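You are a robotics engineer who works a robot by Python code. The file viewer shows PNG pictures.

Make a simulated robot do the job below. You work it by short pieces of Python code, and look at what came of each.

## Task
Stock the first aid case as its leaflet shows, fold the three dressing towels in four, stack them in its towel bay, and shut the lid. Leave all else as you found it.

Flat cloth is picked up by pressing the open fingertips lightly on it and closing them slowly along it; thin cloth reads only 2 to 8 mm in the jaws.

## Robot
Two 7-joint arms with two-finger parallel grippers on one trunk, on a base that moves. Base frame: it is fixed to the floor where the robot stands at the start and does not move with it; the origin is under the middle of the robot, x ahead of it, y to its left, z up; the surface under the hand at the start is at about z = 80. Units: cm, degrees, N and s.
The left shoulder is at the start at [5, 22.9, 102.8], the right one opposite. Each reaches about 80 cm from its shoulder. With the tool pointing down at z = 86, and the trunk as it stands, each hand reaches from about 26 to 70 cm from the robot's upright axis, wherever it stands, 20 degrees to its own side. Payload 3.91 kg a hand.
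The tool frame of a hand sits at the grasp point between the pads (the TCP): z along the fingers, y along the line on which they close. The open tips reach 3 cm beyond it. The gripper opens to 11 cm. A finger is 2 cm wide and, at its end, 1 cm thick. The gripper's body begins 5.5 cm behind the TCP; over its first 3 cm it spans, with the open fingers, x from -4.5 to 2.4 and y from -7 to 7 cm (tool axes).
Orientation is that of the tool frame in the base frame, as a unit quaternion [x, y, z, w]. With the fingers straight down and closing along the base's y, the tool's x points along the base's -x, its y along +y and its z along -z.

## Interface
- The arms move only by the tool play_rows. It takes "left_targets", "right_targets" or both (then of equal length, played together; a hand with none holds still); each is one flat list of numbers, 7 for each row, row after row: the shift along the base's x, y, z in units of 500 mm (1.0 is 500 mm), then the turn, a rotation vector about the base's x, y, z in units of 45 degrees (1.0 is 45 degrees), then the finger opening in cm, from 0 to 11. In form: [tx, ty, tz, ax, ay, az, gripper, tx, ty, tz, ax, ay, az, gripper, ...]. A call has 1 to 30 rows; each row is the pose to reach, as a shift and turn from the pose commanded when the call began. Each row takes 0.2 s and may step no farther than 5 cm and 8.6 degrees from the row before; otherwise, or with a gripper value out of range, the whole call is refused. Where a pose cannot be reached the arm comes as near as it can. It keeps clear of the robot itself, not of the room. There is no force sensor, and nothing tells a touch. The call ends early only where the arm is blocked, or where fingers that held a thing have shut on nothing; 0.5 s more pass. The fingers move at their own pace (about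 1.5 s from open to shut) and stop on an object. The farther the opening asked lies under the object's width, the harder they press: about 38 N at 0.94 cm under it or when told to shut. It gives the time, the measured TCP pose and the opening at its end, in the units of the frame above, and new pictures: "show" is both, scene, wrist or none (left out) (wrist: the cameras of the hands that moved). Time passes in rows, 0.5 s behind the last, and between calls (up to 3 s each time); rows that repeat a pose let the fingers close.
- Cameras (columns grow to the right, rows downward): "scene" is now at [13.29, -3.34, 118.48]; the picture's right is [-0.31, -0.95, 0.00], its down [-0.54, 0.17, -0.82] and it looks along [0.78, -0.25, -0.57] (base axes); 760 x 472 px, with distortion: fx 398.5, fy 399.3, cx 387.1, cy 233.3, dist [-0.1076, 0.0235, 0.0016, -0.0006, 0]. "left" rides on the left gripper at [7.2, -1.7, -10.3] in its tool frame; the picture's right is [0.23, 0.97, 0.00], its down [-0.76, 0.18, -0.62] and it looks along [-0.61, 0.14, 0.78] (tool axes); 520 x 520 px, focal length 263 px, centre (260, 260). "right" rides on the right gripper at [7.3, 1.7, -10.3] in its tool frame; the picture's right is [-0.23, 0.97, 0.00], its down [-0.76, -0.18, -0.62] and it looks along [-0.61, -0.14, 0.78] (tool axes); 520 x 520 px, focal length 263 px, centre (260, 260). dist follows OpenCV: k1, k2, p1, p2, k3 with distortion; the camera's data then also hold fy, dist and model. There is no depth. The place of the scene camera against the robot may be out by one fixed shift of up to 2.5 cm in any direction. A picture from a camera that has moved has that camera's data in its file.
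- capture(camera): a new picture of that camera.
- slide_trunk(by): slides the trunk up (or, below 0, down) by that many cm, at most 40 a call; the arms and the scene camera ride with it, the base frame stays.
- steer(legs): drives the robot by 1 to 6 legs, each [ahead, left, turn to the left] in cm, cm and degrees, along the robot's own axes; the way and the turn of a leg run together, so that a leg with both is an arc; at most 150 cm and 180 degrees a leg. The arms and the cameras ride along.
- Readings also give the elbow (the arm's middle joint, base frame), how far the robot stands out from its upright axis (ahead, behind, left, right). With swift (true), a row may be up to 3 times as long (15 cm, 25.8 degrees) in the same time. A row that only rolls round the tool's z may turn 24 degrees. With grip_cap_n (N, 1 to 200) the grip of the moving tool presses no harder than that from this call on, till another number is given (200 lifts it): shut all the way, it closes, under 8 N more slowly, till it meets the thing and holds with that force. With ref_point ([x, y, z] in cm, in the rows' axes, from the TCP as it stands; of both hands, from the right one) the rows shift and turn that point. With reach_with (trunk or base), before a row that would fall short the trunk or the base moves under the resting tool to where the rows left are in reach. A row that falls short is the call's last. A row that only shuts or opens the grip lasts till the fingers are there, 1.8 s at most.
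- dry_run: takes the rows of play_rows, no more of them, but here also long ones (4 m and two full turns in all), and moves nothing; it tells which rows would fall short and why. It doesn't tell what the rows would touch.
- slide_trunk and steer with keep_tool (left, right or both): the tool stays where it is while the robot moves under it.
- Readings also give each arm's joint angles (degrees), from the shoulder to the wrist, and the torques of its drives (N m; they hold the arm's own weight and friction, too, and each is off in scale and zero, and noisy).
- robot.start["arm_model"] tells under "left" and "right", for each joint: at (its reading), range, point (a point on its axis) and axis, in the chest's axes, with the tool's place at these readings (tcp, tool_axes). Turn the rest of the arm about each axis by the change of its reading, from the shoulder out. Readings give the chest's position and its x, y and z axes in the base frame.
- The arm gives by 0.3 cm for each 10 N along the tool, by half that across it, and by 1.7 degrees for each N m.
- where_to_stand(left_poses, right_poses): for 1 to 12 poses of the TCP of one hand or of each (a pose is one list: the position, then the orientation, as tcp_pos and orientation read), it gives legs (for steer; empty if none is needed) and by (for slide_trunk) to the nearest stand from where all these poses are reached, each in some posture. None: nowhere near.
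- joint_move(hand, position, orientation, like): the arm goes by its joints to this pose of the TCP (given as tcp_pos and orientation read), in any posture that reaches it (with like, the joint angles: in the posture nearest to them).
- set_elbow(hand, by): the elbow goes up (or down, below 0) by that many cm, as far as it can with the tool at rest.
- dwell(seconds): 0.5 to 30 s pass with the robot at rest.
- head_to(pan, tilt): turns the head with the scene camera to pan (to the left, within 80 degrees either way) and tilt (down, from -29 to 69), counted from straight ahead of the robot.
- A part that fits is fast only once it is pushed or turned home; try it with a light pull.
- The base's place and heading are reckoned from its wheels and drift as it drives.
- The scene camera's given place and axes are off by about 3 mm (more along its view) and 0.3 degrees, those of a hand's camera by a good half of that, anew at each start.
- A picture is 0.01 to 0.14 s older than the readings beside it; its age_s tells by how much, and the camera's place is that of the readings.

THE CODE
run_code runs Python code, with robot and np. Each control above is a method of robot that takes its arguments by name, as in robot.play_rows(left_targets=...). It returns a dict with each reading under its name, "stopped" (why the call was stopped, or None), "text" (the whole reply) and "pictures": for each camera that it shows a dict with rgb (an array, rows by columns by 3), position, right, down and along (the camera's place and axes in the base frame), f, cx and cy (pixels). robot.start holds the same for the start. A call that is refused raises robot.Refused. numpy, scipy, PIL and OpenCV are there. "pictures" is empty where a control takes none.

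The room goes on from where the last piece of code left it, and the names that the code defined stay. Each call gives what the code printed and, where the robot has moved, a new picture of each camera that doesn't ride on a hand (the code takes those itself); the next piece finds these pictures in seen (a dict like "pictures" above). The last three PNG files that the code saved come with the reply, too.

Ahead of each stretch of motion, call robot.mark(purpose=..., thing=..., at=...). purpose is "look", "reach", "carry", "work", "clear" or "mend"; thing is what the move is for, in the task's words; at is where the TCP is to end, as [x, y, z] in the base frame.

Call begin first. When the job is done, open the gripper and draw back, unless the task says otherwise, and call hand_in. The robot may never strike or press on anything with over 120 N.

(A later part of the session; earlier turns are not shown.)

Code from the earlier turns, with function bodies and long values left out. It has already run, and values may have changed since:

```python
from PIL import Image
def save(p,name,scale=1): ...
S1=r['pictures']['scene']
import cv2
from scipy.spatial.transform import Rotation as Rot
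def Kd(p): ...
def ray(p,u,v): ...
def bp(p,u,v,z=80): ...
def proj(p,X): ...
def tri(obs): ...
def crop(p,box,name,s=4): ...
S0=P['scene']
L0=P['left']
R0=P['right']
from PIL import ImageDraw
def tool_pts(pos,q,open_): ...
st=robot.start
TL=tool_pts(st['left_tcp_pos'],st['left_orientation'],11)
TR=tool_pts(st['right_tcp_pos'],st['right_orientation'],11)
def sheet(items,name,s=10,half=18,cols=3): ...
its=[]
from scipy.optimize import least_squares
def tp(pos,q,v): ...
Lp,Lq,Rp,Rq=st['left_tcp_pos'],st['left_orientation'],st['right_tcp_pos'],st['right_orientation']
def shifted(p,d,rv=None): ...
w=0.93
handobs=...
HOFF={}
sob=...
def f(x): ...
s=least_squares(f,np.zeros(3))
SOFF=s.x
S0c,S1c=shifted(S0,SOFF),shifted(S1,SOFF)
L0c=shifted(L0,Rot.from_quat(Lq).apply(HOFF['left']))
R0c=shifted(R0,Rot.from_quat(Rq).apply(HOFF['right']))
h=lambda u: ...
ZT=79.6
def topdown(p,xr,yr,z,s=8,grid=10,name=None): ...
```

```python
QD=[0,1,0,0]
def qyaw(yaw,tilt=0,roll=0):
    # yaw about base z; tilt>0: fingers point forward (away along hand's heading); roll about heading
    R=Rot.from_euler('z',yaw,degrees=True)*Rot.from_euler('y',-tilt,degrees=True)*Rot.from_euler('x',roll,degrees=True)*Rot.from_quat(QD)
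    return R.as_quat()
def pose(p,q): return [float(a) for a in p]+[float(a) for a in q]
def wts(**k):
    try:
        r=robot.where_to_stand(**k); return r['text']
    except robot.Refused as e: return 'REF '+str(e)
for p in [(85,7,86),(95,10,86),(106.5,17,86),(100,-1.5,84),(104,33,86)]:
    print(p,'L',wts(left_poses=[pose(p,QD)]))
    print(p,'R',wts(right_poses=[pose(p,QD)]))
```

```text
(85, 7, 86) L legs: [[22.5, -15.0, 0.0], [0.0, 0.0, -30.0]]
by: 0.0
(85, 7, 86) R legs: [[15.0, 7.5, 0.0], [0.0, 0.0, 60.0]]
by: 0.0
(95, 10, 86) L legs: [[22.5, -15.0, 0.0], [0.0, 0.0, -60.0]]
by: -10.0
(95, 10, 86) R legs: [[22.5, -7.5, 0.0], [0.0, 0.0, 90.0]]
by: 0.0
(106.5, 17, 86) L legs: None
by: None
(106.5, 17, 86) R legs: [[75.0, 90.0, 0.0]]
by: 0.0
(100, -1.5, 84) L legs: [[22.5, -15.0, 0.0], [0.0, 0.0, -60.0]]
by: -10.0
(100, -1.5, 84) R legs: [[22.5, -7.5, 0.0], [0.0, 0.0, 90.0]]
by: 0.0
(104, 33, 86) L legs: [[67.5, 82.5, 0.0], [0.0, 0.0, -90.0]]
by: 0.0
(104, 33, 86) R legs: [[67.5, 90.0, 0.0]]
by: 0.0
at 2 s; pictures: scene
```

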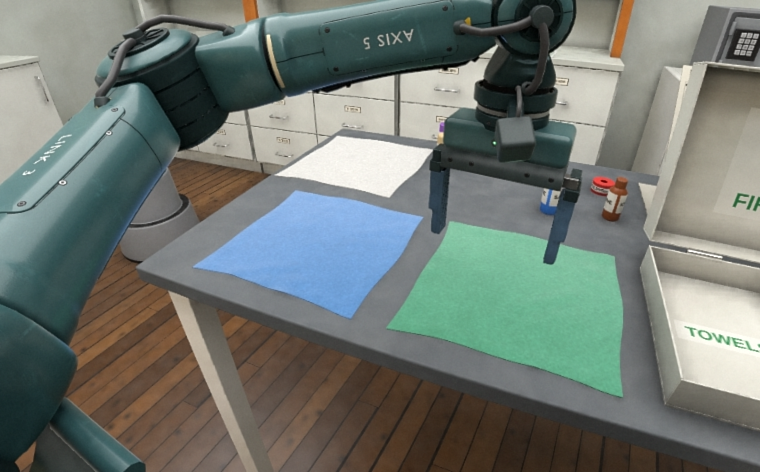

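```python
from scipy.spatial.transform import Slerp
STATE=dict(robot.start)
CMD={}
def sync(r=None):
    r=r or STATE
    for hnd in('left','right'):
        CMD[hnd]=[np.array(r[hnd+'_tcp_pos'],float),Rot.from_quat(r[hnd+'_orientation']),CMD[hnd][2] if hnd in CMD else 11.0]
sync(robot.start)
def upd(r):
    for k,v in r.items():
        if k not in('pictures',): STATE[k]=v
def RY(yaw,tilt=0,roll=0,flip=False):
    R=Rot.from_quat(qyaw(yaw,tilt,roll))
    return R*Rot.from_euler('z',180,degrees=True) if flip else R
def dense(start,wps,blend=6):
    """start/wps: (pos,Rot,grip[,speed cm/row[,blend]]). returns dense arrays"""
    pts=[start]+list(wps); n=len(pts)
    Ps=[np.array(p[0],float) for p in pts]
    N=60; us=np.concatenate([np.linspace(i,i+1,N,endpoint=False) for i in range(n-1)]+[[n-1]])
    pos=np.array([np.interp(us,np.arange(n),[p[k] for p in Ps]) for k in range(3)]).T
    for i in range(1,n-1):
        b=pts[i][4] if len(pts[i])>4 else blend
        l0=np.linalg.norm(Ps[i]-Ps[i-1]);l1=np.linalg.norm(Ps[i+1]-Ps[i])
        if b<=0 or l0<1e-6 or l1<1e-6: continue
        f0=min(.5,b/l0);f1=min(.5,b/l1)
        A=Ps[i]+(Ps[i-1]-Ps[i])*f0;B=Ps[i]+(Ps[i+1]-Ps[i])*f1
        m=(us>=i-f0)&(us<=i+f1);t=np.where(us[m]<i,.5*(us[m]-(i-f0))/f0,.5+.5*(us[m]-i)/f1)[:,None]
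        pos[m]=(1-t)**2*A+2*t*(1-t)*Ps[i]+t*t*B
    rot=Slerp(np.arange(n),Rot.concatenate([p[1] for p in pts]))(us)
    g=np.interp(us,np.arange(n),[p[2] for p in pts])
    sp=np.array([(pts[min(int(u)+1,n-1)][3] if len(pts[min(int(u)+1,n-1)])>3 and pts[min(int(u)+1,n-1)][3] else 4.6) for u in us])
    return pos,rot,g,sp
def plan(left=None,right=None,blend=6,wmax=8.0,gmax=1.6,acc=0.4,start=None):
    D={}
    for hnd,w in(('left',left),('right',right)):
        if w is not None: D[hnd]=dense(tuple((start or CMD)[hnd]),w,blend)
    cost=None
    for pos,rot,g,sp in D.values():
        c=np.maximum.reduce([np.linalg.norm(np.diff(pos,axis=0),axis=1)/sp[:-1],np.degrees((rot[1:]*rot[:-1].inv()).magnitude())/wmax,np.abs(np.diff(g))/gmax])
        cost=c if cost is None else np.maximum(cost,c)
    cost=np.maximum(cost,1e-6)
    s=np.r_[0,np.cumsum(cost)]; T=s[-1]
    sm=(s[1:]+s[:-1])/2
    v=np.minimum(1,np.sqrt(2*acc*np.minimum(sm,T-sm))+.12)
    t=np.r_[0,np.cumsum(cost/v)]; n=max(1,int(np.ceil(t[-1])))
    idx=np.interp(np.linspace(0,t[-1],n+1)[1:],t,np.arange(len(t)))
    out={}
    for hnd,(pos,rot,g,sp) in D.items():
        k=np.arange(len(pos))
        P_=np.array([np.interp(idx,k,pos[:,j]) for j in range(3)]).T
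        R_=Slerp(k,rot)(np.clip(idx,0,k[-1])); G=np.interp(idx,k,g)
        out[hnd]=[(P_[i],R_[i],G[i]) for i in range(n)]
    return out
def rows(hnd,seq,base=None):
    p0,R0_,_=base or CMD[hnd]; o=[]
    for p,R,g in seq:
        o+=list((np.array(p)-p0)/50)+list(np.degrees((R*R0_.inv()).as_rotvec())/45)+[float(np.clip(g,0,11))]
    return [float(a) for a in o]
def brief(r):
    s=f"t={r['clock']} stopped={r['stopped']}"
    for hnd in('left','right'):
        e=np.array(r[hnd+'_tcp_pos'])-CMD[hnd][0]
        s+=f"\n {hnd}: {r[hnd+'_tcp_pos']} err {np.round(e,2)} rot {np.degrees((Rot.from_quat(r[hnd+'_orientation'])*CMD[hnd][1].inv()).magnitude()):.1f} open {r[hnd+'_opening']} J {r[hnd+'_joint angles']} elb {r[hnd+'_elbow']}"
    s+=f"\n base {r['robot x, y, heading']} chest {r['chest position']}"
    print(s)
def play(pl,quiet=False,**kw):
    n=len(next(iter(pl.values()))); k=int(np.ceil(n/30)); cuts=np.linspace(0,n,k+1).astype(int)
    for a,b in zip(cuts[:-1],cuts[1:]):
        args={hnd+'_targets':rows(hnd,seq[a:b]) for hnd,seq in pl.items()}
        r=robot.play_rows(**args,**kw); upd(r)
        if r['stopped']:
            print('STOPPED',r['text']); 
            for hnd,seq in pl.items(): CMD[hnd][2]=seq[b-1][2]
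            sync(r); raise RuntimeError('stopped')
        for hnd,seq in pl.items(): CMD[hnd]=[np.array(seq[b-1][0]),seq[b-1][1],seq[b-1][2]]
    if not quiet: print('rows',n); brief(r)
    return r
def dry(pl):
    n=len(next(iter(pl.values()))); ii=np.unique(np.linspace(0,n-1,min(n,30)).round().astype(int))
    try: return robot.dry_run(**{hnd+'_targets':rows(hnd,[seq[i] for i in ii]) for hnd,seq in pl.items()})['text']
    except robot.Refused as e: return 'REF '+str(e)
def cam(c):
    p=robot.capture(camera=c)['pictures'][c]
    return fix(p,c)
def fix(p,c):
    if c=='scene':
        return shifted(p,Rot.from_euler('z',STATE['robot x, y, heading'][2],degrees=True).apply(SOFF))
    return shifted(p,Rot.from_quat(STATE[c+'_orientation']).apply(HOFF[c]))
AM=robot.start['arm_model']
def fk(hnd,q):
    m=AM[hnd];R=np.eye(3);t=np.zeros(3);pts=[];axs=[]
    for i in range(7):
        a=np.array(m['axis'][i]);a/=np.linalg.norm(a);p=np.array(m['point'][i])
        pts.append(R@p+t);axs.append(R@a)
        Ri=Rot.from_rotvec(a*np.radians(q[i]-m['at'][i])).as_matrix()
        t=t+R@(p-Ri@p);R=R@Ri
    return R@np.array(m['tcp'])+t,R@np.array(m['tool_axes']).T,np.array(pts),np.array(axs)
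def ik(hnd,pos,R,q0,stand=None,w0=0.02):
    x,y,hd,z=stand if stand is not None else (*STATE['robot x, y, heading'],STATE['chest position'][2])
    Rb=Rot.from_euler('z',hd,degrees=True);pl_=Rb.inv().apply(np.array(pos)-[x,y,z]);Rl=(Rb.inv()*R)
    rg=np.array(AM[hnd]['range']);q0=np.clip(q0,rg[:,0]+2,rg[:,1]-2)
    def f(q):
        p,M,_,_=fk(hnd,q);return np.r_[p-pl_,20*(Rot.from_matrix(M)*Rl.inv()).as_rotvec(),w0*np.radians(q-q0)]
    s=least_squares(f,q0,bounds=(rg[:,0]+1,rg[:,1]-1))
    pts=Rb.apply(fk(hnd,s.x)[2])+[x,y,z]
    return s.x,np.linalg.norm(s.fun[:6]),pts
print(fk('left',AM['left']['at'])[:2])
topdown(S0c,(44,80),(-54,-26),82.72,s=30,grid=5,name='a.png');topdown(R0c,(44,80),(-54,-26),82.72,s=30,grid=5,name='b.png')
print('red thing',bp(S0c,469.5,160.5,80),bp(S0c,469.5,160.5,82))
print('bin left',bp(S1c,160,255,0))
```

```text
(array([46.97, 10.64, -6.19]), array([[-1.  , -0.01, -0.  ],
       [-0.01,  1.  ,  0.  ],
       [ 0.  ,  0.  , -1.  ]]))
red thing [ 84.75 -48.05  80.  ] [ 80.83 -45.73  82.  ]
bin left [ 97.85 182.76   0.  ]
at 2 s; pictures: a.png, b.png
```

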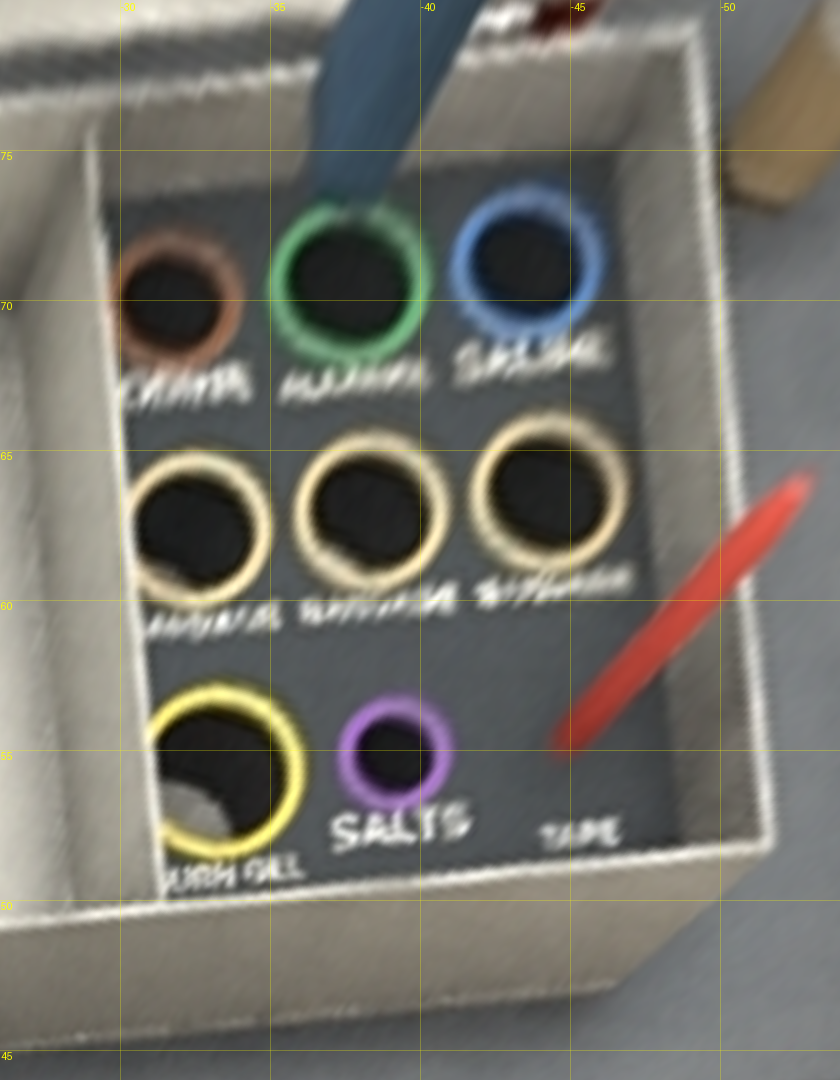

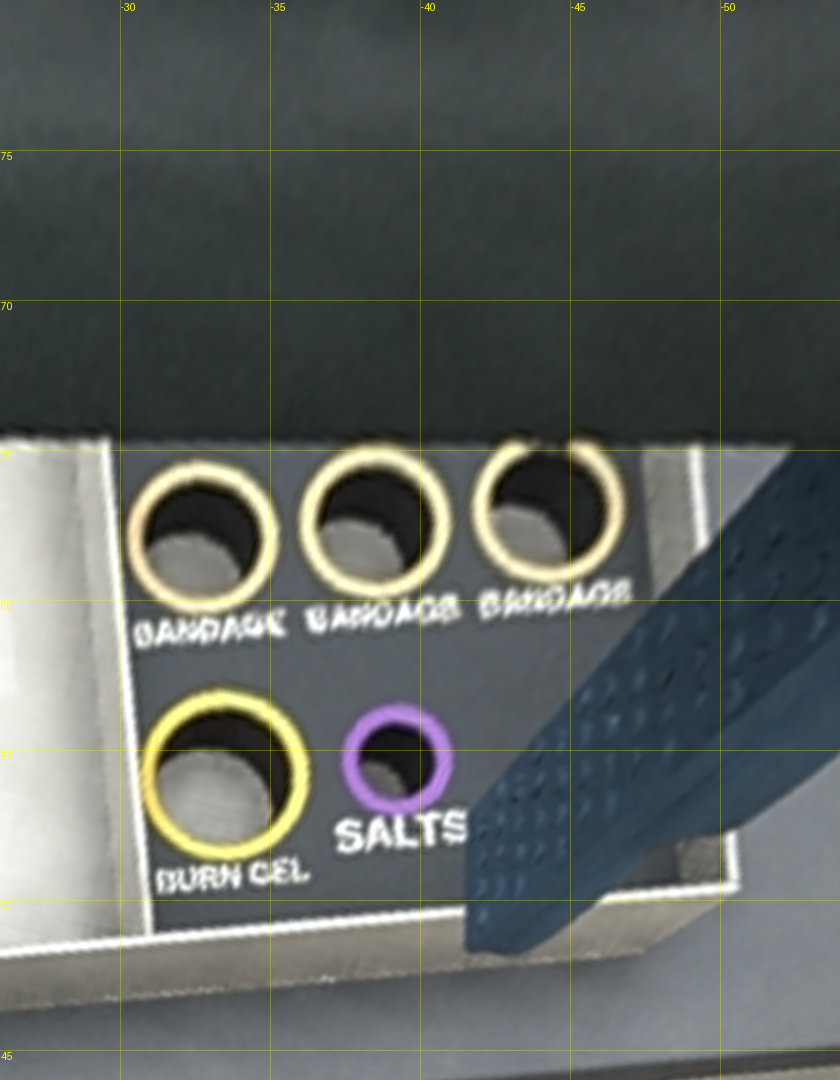

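```python
standB=(20.5,0,-50,102.8)
q0=np.array(STATE['left_joint angles'])
for n,p,az,tl in [('pre',(76,14,104),-35,30),('iod',(88.2,-4.2,87),-65,30),('sal',(85,7.3,87),-20,30),('alc',(106.5,17,87.5),5,30),('salts',(105,36,86),21,35),('tape',(99.6,-1.6,83),-30,25),('salH',(71.2,-43.6,88),-55,30),('iodH',(70,-31.8,88),-55,30),('peg',(55.3,-45.1,92),-70,25),('via',(66,-6,100),-55,30)]:
    q,e,pts=ik('left',p,RY(az,tl,flip=True),[105,60,-88,90,-76,70,30],standB)
    print(n,np.round(q),round(e,2),'elbow',pts[3],'wrist',pts[5])
pl=plan(left=[((39,34,102),RY(105,-8),11),((24.9,51.5,104),RY(15,30,flip=True),8)],blend=20)
print(len(pl['left']));print(dry(pl))
```

```text
pre [112. 114. -65. 121. -85. 106.  21.] 0.0 elbow [56.74 37.6  99.43] wrist [ 68.22  19.45 120.46]
iod [ 97.  89. -96.  97. -86.  61.  -8.] 0.0 elbow [ 66.63  28.81 102.91] wrist [ 84.19   4.41 103.46]
sal [  96.  107.  -94.  118. -111.   71.   44.] 0.0 elbow [ 59.81  35.78 101.87] wrist [ 76.08  10.55 103.46]
alc [  99.   82.  -98.   55. -104.   65.   31.] 0.0 elbow [ 68.54  25.72 103.45] wrist [ 97.04  16.17 103.96]
salts [  94.   94.  -96.   46. -104.   56.   28.] 0.0 elbow [ 64.8   31.15 102.55] wrist [ 94.83  32.1  101.57]
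tape [  94.   75. -100.   70.  -94.   60.   17.] 0.0 elbow [ 70.19  22.19 103.1 ] wrist [ 92.65   2.41 100.22]
salH [  98.   21. -101.   68. -102.   64.   47.] 0.0 elbow [ 67.13  -5.87 106.59] wrist [ 65.76 -35.83 104.46]
iodH [  99.   43.  -98.  101. -109.   69.   58.] 0.0 elbow [ 71.6    5.16 106.1 ] wrist [ 64.55 -24.03 104.46]
peg [104.  11. -98.  77. -94.  70.  49.] 0.0 elbow [ 63.51  -9.57 109.93] wrist [ 52.56 -37.56 109.22]
via [115.  88. -79. 139. -84.  92.  47.] 0.0 elbow [ 66.68  28.66 104.46] wrist [ 60.56   1.77 116.46]
26
left hand would fall short: row 24, 25, 26 (row 24: joint 6, 7 at its end (1 is at the shoulder); short by 1.1 cm and 169.0 degrees; another posture of the arm reaches the last pose; with reach_with the robot looks for a place from which the rows are in reach)
at 2 s; pictures: scene
```

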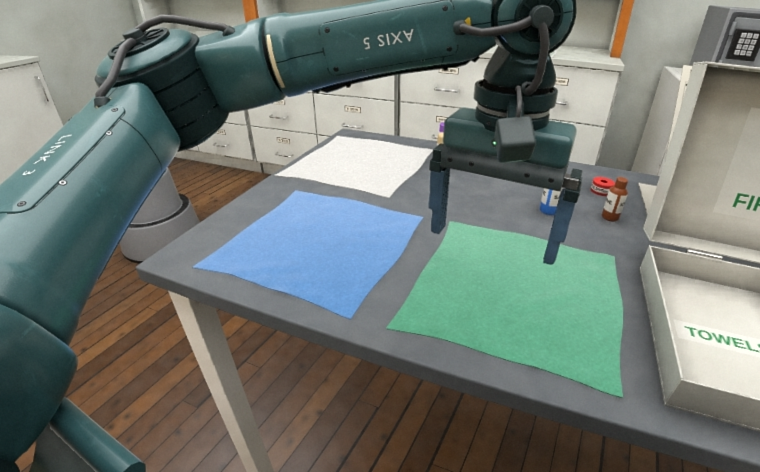

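```python
def rows(hnd,seq,base=None):
    p0,R0_,_=base or CMD[hnd]; o=[];prev=np.zeros(3)
    for p,R,g in seq:
        rv=np.degrees((R*R0_.inv()).as_rotvec());m=np.linalg.norm(rv)
        if m>90:
            alt=rv-360*rv/m
            if np.linalg.norm(alt-prev)<np.linalg.norm(rv-prev): rv=alt
        prev=rv
        o+=list((np.array(p)-p0)/50)+list(rv/45)+[float(np.clip(g,0,11))]
    return [float(a) for a in o]
def steps(pl):
    for hnd,seq in pl.items():
        a=np.vstack([np.zeros(7),np.array(rows(hnd,seq)).reshape(-1,7)])
        print(hnd,len(seq),'max step',np.linalg.norm(np.diff(a[:,:3],axis=0),axis=1).max()*50,np.linalg.norm(np.diff(a[:,3:6],axis=0),axis=1).max()*45)
pl=plan(left=[((39,34,100),RY(95,0),11),((24.9,51.5,103),RY(15,30,flip=True),8)],blend=20,wmax=7.6)
steps(pl);print(dry(pl))
```

```text
left 28 max step 1.9374219523237943 7.6565918506053885
every row is in reach
at 2 s; pictures: scene
```

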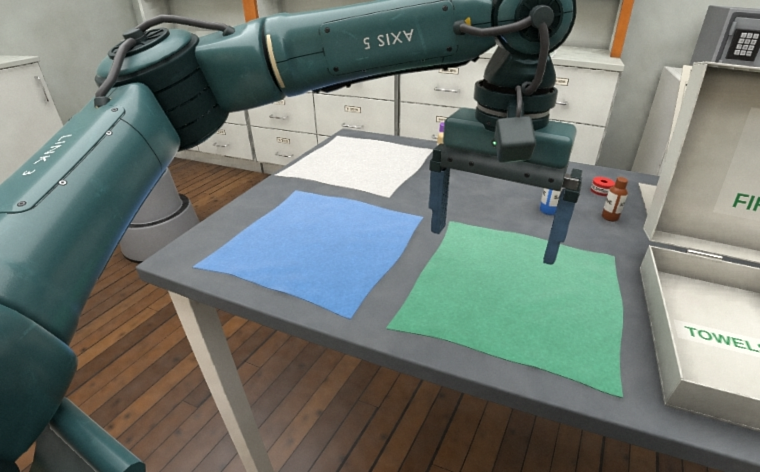

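```python
robot.mark(purpose="reach", thing="bottles for the first aid case", at=[24.9,51.5,103])
play(pl)
S2=cam('scene');save(S2,'s2.png',2)
crop(S2,(380,95,680,245),'a.png',5)
```

```text
rows 28
t=7.6 stopped=None
 left: [24.83, 51.54, 102.99] err [-0.07  0.04 -0.01] rot 0.1 open 7.96 J [111.5, 116.1, -65.9, 122.6, -85.1, 103.5, 19.9] elb [-6.4, 51.59, 99.2]
 right: [40.47, -25.93, 104.56] err [-0.01 -0.01 -0.03] rot 0.0 open 10.99 J [-22.7, 137.5, 38.8, 102.8, -46.6, 86.2, -142.9] elb [15.6, -42.9, 124.1]
 base [0.13, -0.07, 0.0] chest [0.01, -0.01, 102.8]
at 8 s; pictures: scene, s2.png, a.png
```

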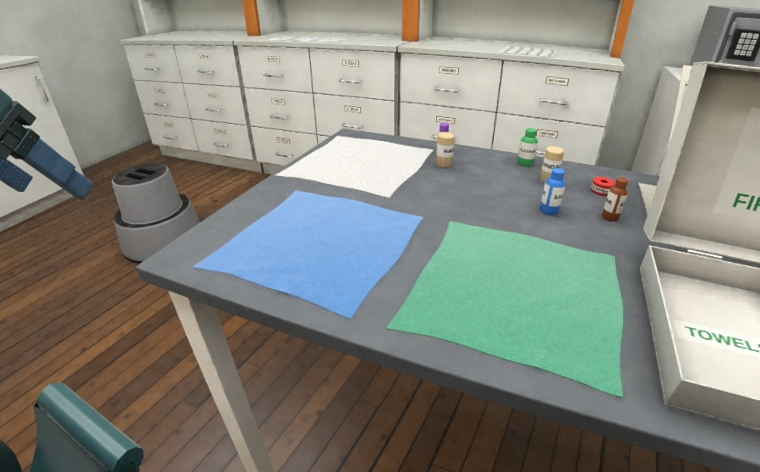

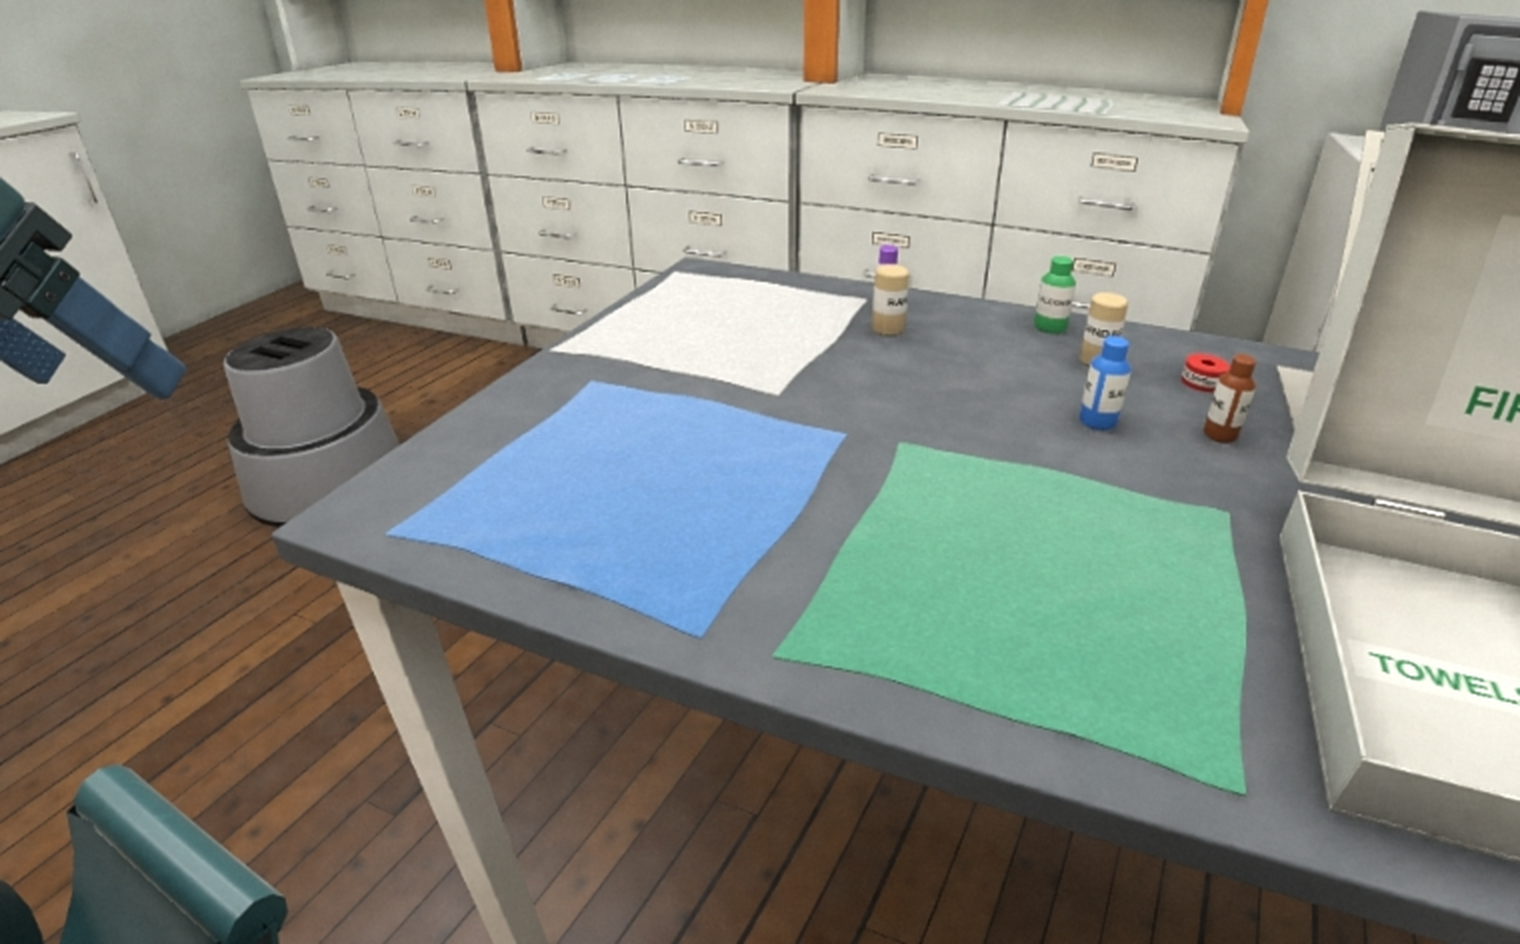

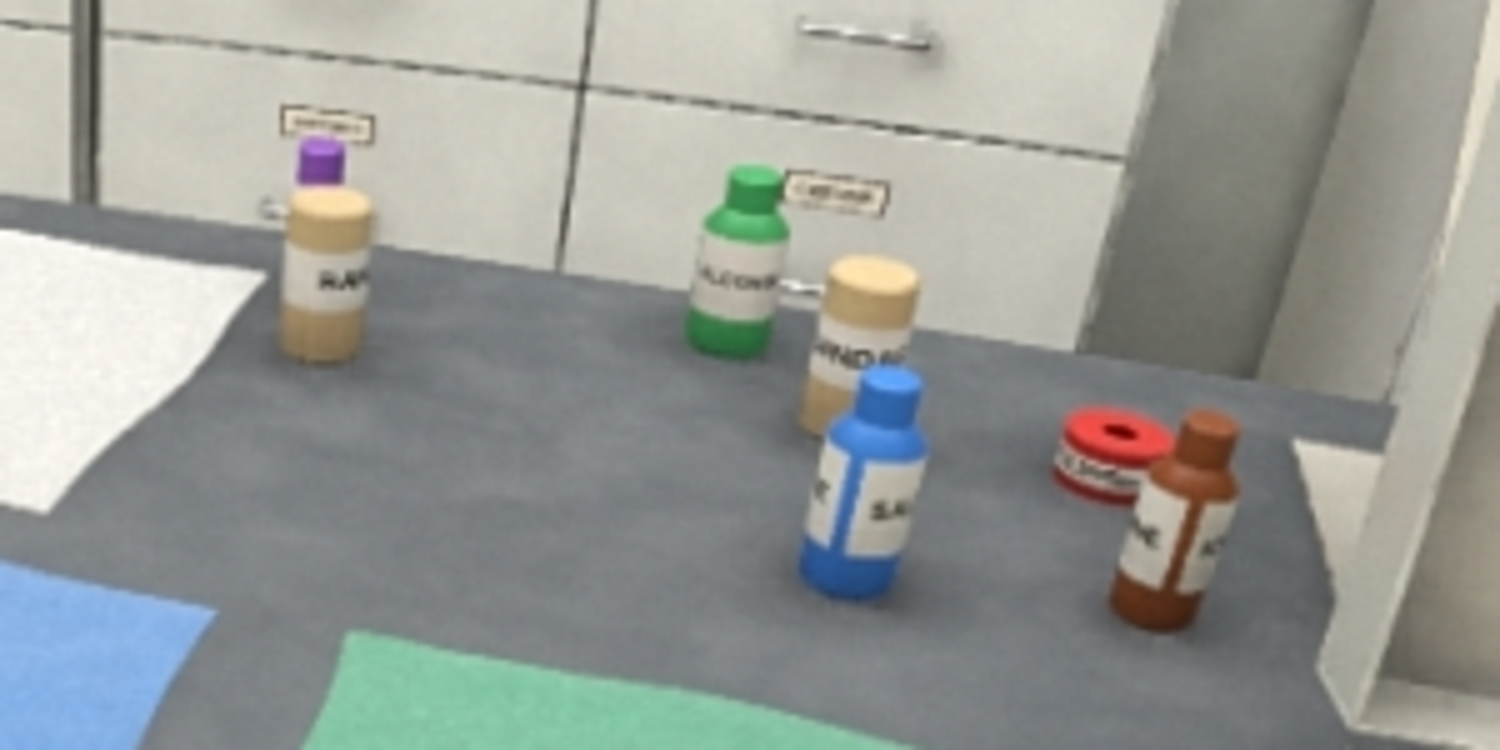

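```python
def c5(u,v): return 380+u/5-.4,95+v/5-.4
def cyl(p,front_bottom,top_c,wl,wr,zb=None):
    zb=ZT if zb is None else zb
    F=bp(p,*front_bottom,zb);o=np.array(p['position'])
    hd=(F-o)[:2];hd/=np.linalg.norm(hd)
    a=ray(p,*wl)[1];b=ray(p,*wr)[1];ang=np.arccos(a@b)
    r=np.linalg.norm(F-o)*ang/2
    C=F[:2]+hd*r
    o,w=ray(p,*top_c);t=np.linalg.norm(C-o[:2])/np.linalg.norm(w[:2])
    return C,2*r,o[2]+t*w[2]-zb
for n,a in dict(band3=[(320,362),(331,203),(281,335),(364,340)],alc=[(727,358),(757,177),(686,328),(772,335)],band2=[(838,445),(874,273),(803,400),(893,410)],sal=[(845,598),(892,381),(800,562),(897,572)],iod=[(1150,630),(1211,423),(1111,595),(1200,607)],tape=[(1102,502),(1120,431),(1053,470),(1165,482)]).items():
    print(n,cyl(S2,*[c5(*x) for x in a]))
for hh in(7.5,8,8.5,9): print('salts',hh,bp(S2,*c5(323,146),ZT+hh))
o,w=ray(S2,90,415)
for z in(60,50,40,30,20): print(o+w*(z-o[2])/w[2])
print(wts(left_poses=[pose((106.5,17,87.5),RY(5,30,flip=True).as_quat()),pose((105,36,86),RY(21,35,flip=True).as_quat()),pose((71.2,-43.6,88),RY(-55,30,flip=True).as_quat())]))
```

```text
band3 (array([96.12, 33.52]), np.float64(3.9217823296718577), np.float64(7.162580810915415))
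alc (array([106.48,  15.93]), np.float64(4.052815528946268), np.float64(8.41030881425796))
band2 (array([99.05,  9.38]), np.float64(3.862491615581565), np.float64(7.406231505667293))
sal (array([84.94,  6.9 ]), np.float64(3.6108738285349484), np.float64(8.348339725607588))
iod (array([88.05, -4.46]), np.float64(3.184371232852737), np.float64(8.030567237706094))
tape (array([99.44, -2.13]), np.float64(4.495382714376267), np.float64(2.4151610836906343))
salts 7.5 [103.02  36.63  87.1 ]
salts 8 [101.51  36.09  87.6 ]
salts 8.5 [100.    35.55  88.1 ]
salts 9 [98.49 35.01 88.6 ]
[18.47 62.8  60.  ]
[19.81 73.04 50.  ]
[21.14 83.29 40.  ]
[22.48 93.53 30.  ]
[ 23.81 103.77  20.  ]
legs: None
by: None
at 8 s; pictures: scene
```

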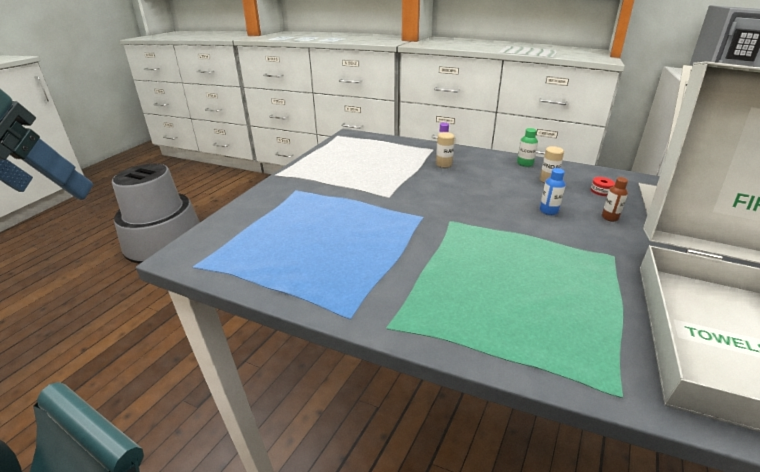

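```python
def dry_from(stand,hnd,poses):
    x,y,hd=stand[:3];cx,cy,chd=STATE['robot x, y, heading']
    Rr=Rot.from_euler('z',chd-hd,degrees=True)
    seq=[(Rr.apply(np.array(p)-[x,y,0])+[cx,cy,0],Rr*R,5) for p,R in poses]
    try: return robot.dry_run(**{hnd+'_targets':rows(hnd,seq)})['text']
    except robot.Refused as e: return 'REF '+str(e)
for stand in[(20.5,0,-50),(20.5,-2,-50)]:
    print(stand)
    print(dry_from(stand,'left',[((106.5,16,96),RY(5,30,flip=True)),((106.5,16,87.5),RY(5,30,flip=True)),((103,36.6,94),RY(21,30,flip=True)),((103,36.6,86),RY(21,30,flip=True))]))
    print(dry_from(stand,'left',[((88,-4.5,87),RY(-65,30,flip=True)),((88,-2,98),RY(-65,30,flip=True)),((66,-6,100),RY(-55,30,flip=True)),((71.2,-43.6,97),RY(-55,30,flip=True)),((71.2,-43.6,88),RY(-55,30,flip=True))]))
```

```text
(20.5, 0, -50)
every row is in reach
every row is in reach
(20.5, -2, -50)
every row is in reach
every row is in reach
at 8 s; pictures: scene
```

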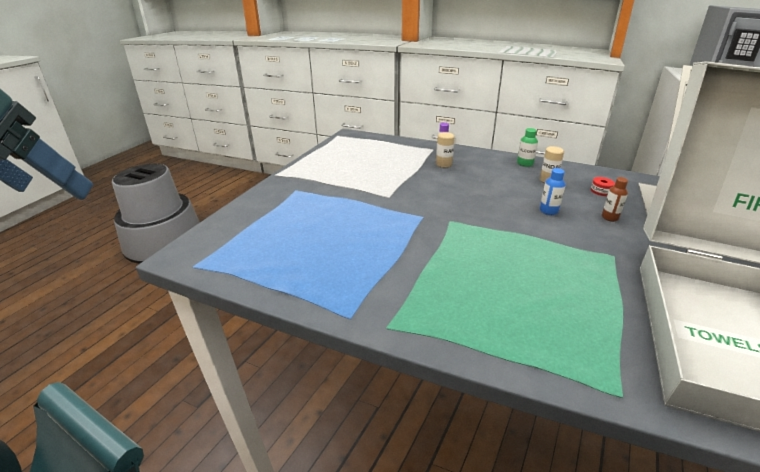

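```python
def leg_to(x,y,hd):
    cx,cy,chd=STATE['robot x, y, heading'];d=Rot.from_euler('z',-chd,degrees=True).apply([x-cx,y-cy,0])[:2]
    th=np.radians(hd-chd)
    if abs(th)>1e-3:
        V=np.array([[np.sin(th),-(1-np.cos(th))],[1-np.cos(th),np.sin(th)]])/th;d=np.linalg.solve(V,d)
    return [float(d[0]),float(d[1]),float(hd-chd)]
lg=leg_to(20.5,-1,-50);print(lg)
robot.mark(purpose="reach", thing="bottles for the first aid case", at=[76,13,103])
r=robot.steer(legs=[lg]);upd(r);sync(r);brief(r);print(r['stands out'])
S3=cam('scene');save(S3,'s3.png',2);L1=cam('left');save(L1,'l.png',2)
```

```text
[19.466357884437677, 8.017871787454439, -50.0]
t=10.3 stopped=None
 left: [75.99, 11.92, 103.03] err [0. 0. 0.] rot 0.0 open 7.96 J [111.6, 115.9, -65.9, 122.6, -85.1, 103.6, 19.9] elb [56.49, 36.3, 99.2]
 right: [25.31, -48.68, 104.56] err [0. 0. 0.] rot 0.0 open 10.99 J [-22.7, 137.5, 38.8, 102.7, -46.5, 86.2, -142.9] elb [-3.51, -39.9, 124.11]
 base [19.8, -0.89, -51.2] chest [20.25, -0.9, 102.79]
[45.0, 30.0, 58.0, 50.0]
at 10 s; pictures: scene, s3.png, l.png
```

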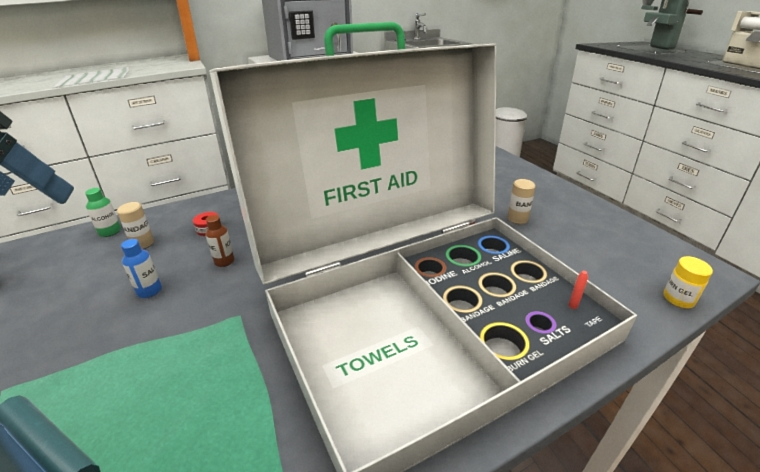

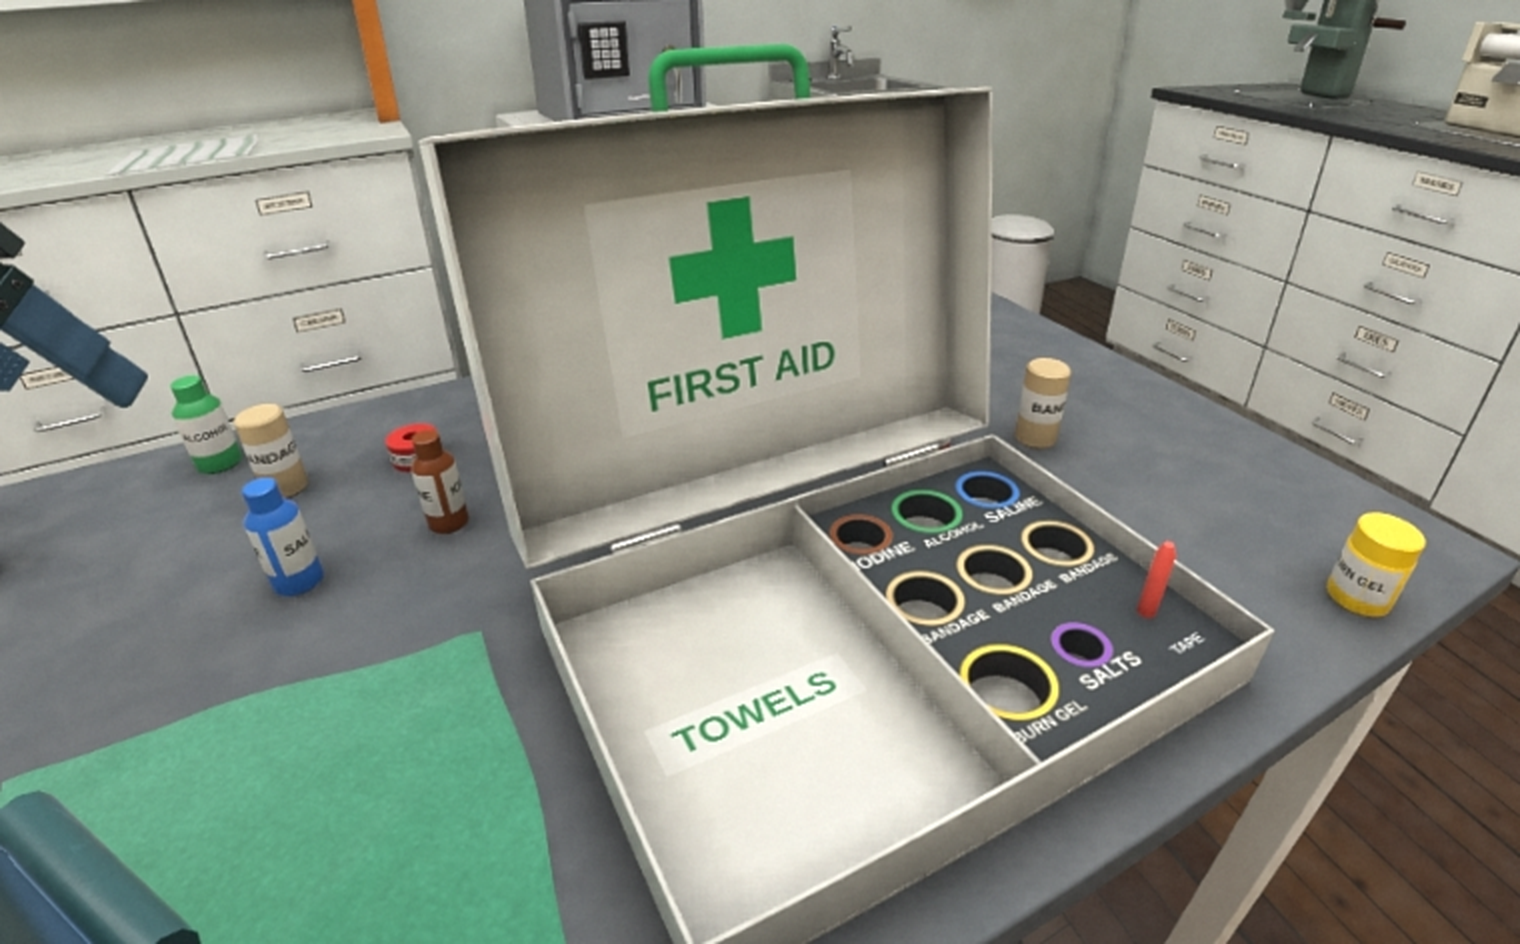

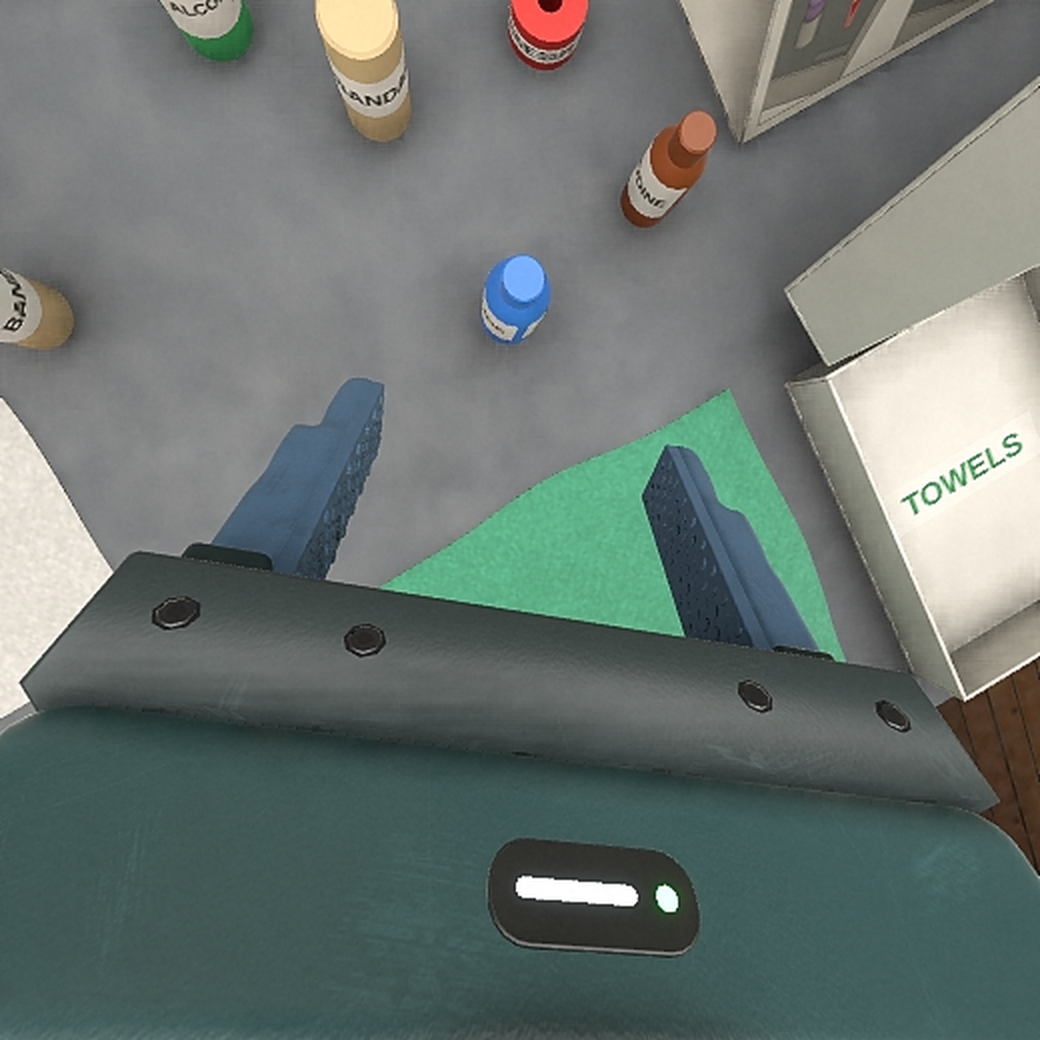

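```python
print('leaflet BL',bp(L1,h(745),h(141),ZT),'bottom edge',bp(L1,h(992),h(0),ZT),'foot',bp(L1,h(680),h(0),ZT))
print('gFR',bp(L1,h(730),h(390),ZT),bp(S3,h(481),h(633),ZT),tri([(L1,h(730),h(390)),(S3,h(481),h(633))]))
print('case FL',tri([(L1,h(786),h(384)),(S3,h(532),h(581))]))
print('case NL',tri([(L1,h(965),h(697)),(S3,h(692),h(946))]))
print('lid BL rim',tri([(L1,h(828),h(366)),(S3,h(527),h(567))]))
print('sal cap',tri([(L1,h(524),h(277)),(S3,h(260),h(489))]))
print('iod cap',tri([(L1,h(697),h(131)),(S3,h(424),h(438))]))
print('band2 top',tri([(L1,h(357),h(17)),(S3,h(259),h(416))]))
for n,u,v in[('gel',1009,682),('salts',1081,644),('b1',925,597),('b2',994,569),('b3',1057,543),('iod',861,533),('alc',927,510),('sal',987,489)]: print(n,bp(S3,h(u),h(v),82.7))
print('case NR',bp(S3,h(1273),h(630),84.4),'FR',bp(S3,h(992),h(436),84.4),'FL',bp(S3,h(532),h(581),84.4))
crop(L1,(330,0,520,110),'a.png',7)
crop(S2,(640,40,760,220),'b.png',6)
```

```text
leaflet BL [ 87.49 -12.75  79.6 ] bottom edge [ 89.   -31.78  79.6 ] foot [ 96.47 -11.62  79.6 ]
gFR [73.1  -6.06 79.6 ] [72.77 -3.92 79.6 ] (array([72.86, -4.75, 80.21]), [0.97, 0.97])
case FL (array([72.41, -7.88, 83.12]), [0.05, 0.05])
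case NL (array([ 46.18, -11.01,  84.19]), [1.03, 1.03])
lid BL rim (array([72.39, -8.47, 85.08]), [0.85, 0.85])
sal cap (array([83.28,  7.27, 88.58]), [1.08, 1.08])
iod cap (array([86.07, -3.44, 88.49]), [0.86, 0.86])
band2 top (array([96.31,  9.21, 87.94]), [0.89, 0.89])
gel [ 53.16 -31.72  82.7 ]
salts [ 53.78 -37.64  82.7 ]
b1 [ 61.33 -31.13  82.7 ]
b2 [ 61.8  -36.95  82.7 ]
b3 [ 62.3  -42.84  82.7 ]
iod [ 68.95 -30.55  82.7 ]
alc [ 69.44 -36.42  82.7 ]
sal [ 69.92 -42.25  82.7 ]
case NR [ 48.47 -47.82  84.4 ] FR [ 74.16 -45.55  84.4 ] FL [70.88 -7.89 84.4 ]
at 10 s; pictures: a.png, b.png
```

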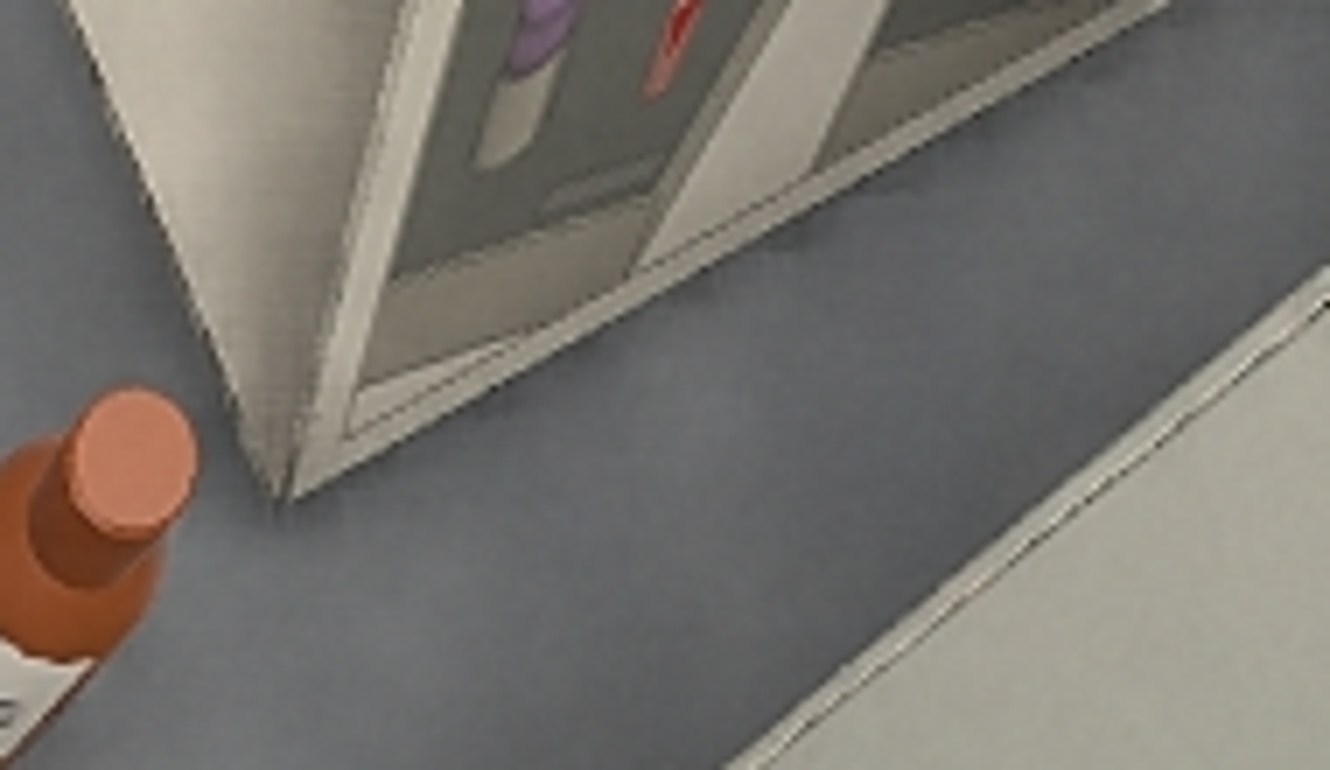

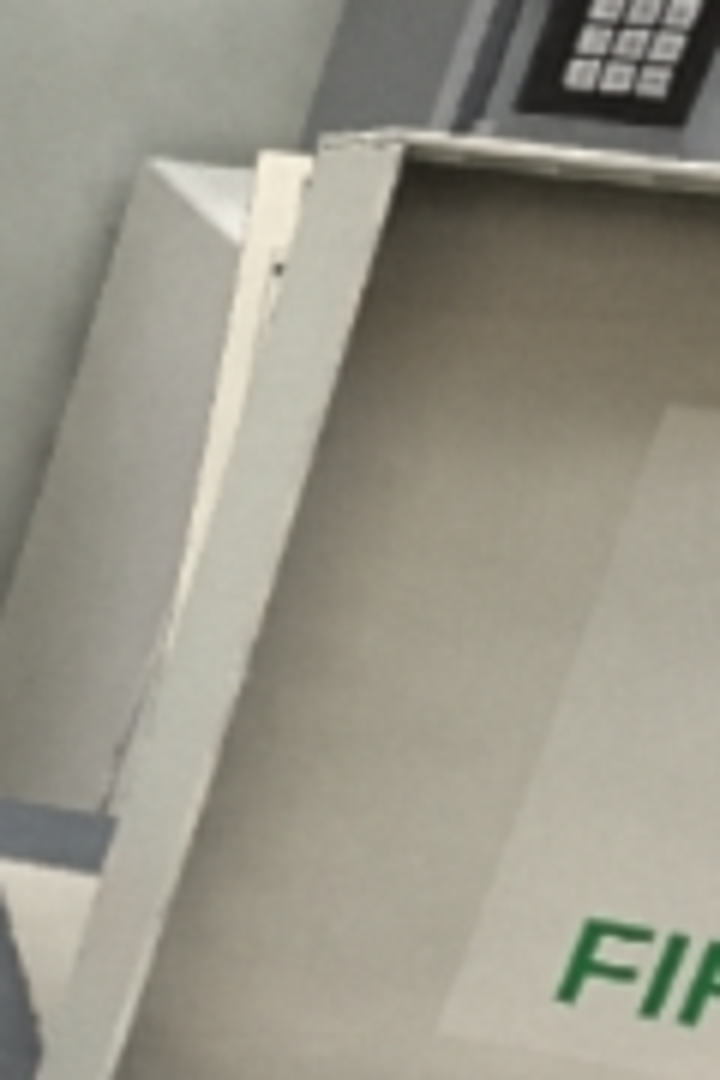

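```python
def fix(p,c):
    if c=='scene': return shifted(p,SOFF)
    return shifted(p,Rot.from_quat(STATE[c+'_orientation']).apply(HOFF[c]))
S3=cam('scene')
print('gFR',tri([(L1,h(730),h(390)),(S3,h(481),h(633))]))
print('case FL',tri([(L1,h(786),h(384)),(S3,h(532),h(581))]))
print('case NL',tri([(L1,h(965),h(697)),(S3,h(692),h(946))]))
print('lid BL rim',tri([(L1,h(828),h(366)),(S3,h(527),h(567))]))
print('sal cap',tri([(L1,h(524),h(277)),(S3,h(260),h(489))]))
print('iod cap',tri([(L1,h(697),h(131)),(S3,h(424),h(438))]))
print('band2 top',tri([(L1,h(357),h(17)),(S3,h(259),h(416))]))
for n,u,v in[('gel',1009,682),('salts',1081,644),('b1',925,597),('b2',994,569),('b3',1057,543),('iod',861,533),('alc',927,510),('sal',987,489)]: print(n,bp(S3,h(u),h(v),82.7))
TH=np.radians(5.0);U=np.array([np.cos(TH),np.sin(TH),0]);V=np.array([-np.sin(TH),np.cos(TH),0])
def onplane(p,u,v,P0,n):
    o,w=ray(p,u,v);return o+w*((np.array(P0)-o)@n)/(w@n)
FL=bp(S3,h(532),h(581),84.4);FR=bp(S3,h(992),h(436),84.4);NR=bp(S3,h(1273),h(630),84.4);print(FL,FR,NR)
print('lid TL rim',onplane(S3,h(421),h(140),FL,V),'TR',onplane(S3,h(990),h(88),FR,V),'lid back bottom',onplane(L1,h(785),h(290),FL,V))
print('handle',onplane(S3,h(730),h(54),(FL+FR)/2,V))
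BLc=bp(L1,h(745),h(141),ZT)
print('card left edge',onplane(L1,h(776),h(0),BLc,V))
dr=np.array([-.8,-.6,0])
print('card top',onplane(S2,683,65.5,BLc-dr,V)+dr)
print('red',bp(S3,472,223.5,80),tri([(shifted(S0c,dr),469.5,160.5),(S3,472,223.5)]))
crop(S3,(420,200,520,250),'a.png',12)
```

```text
gFR (array([73.1 , -5.96, 79.69]), [0.06, 0.06])
case FL (array([72.56, -9.14, 82.67]), [0.94, 0.94])
case NL (array([ 46.14, -12.16,  84.04]), [0.08, 0.08])
lid BL rim (array([72.54, -9.79, 84.59]), [0.01, 0.01])
sal cap (array([83.84,  6.25, 88.01]), [0.14, 0.14])
iod cap (array([86.73, -4.79, 87.74]), [0.05, 0.05])
band2 top (array([97.49,  8.27, 87.07]), [0.02, 0.02])
gel [ 53.55 -33.7   82.7 ]
salts [ 54.17 -39.63  82.7 ]
b1 [ 61.72 -33.12  82.7 ]
b2 [ 62.2  -38.94  82.7 ]
b3 [ 62.69 -44.83  82.7 ]
iod [ 69.34 -32.53  82.7 ]
alc [ 69.83 -38.41  82.7 ]
sal [ 70.31 -44.24  82.7 ]
[71.27 -9.88 84.4 ] [ 74.55 -47.53  84.4 ] [ 48.86 -49.8   84.4 ]
lid TL rim [ 81.67  -8.97 109.45] TR [ 79.9  -47.07 110.43] lid back bottom [77.78 -9.31 83.73]
handle [ 81.37 -27.97 113.01]
card left edge [ 91.52 -12.39  85.78]
card top [105.18 -11.2  106.15]
red [ 80.44 -47.37  80.  ] (array([ 73.81, -42.48,  85.07]), [0.2, 0.2])
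at 10 s; pictures: a.png
```

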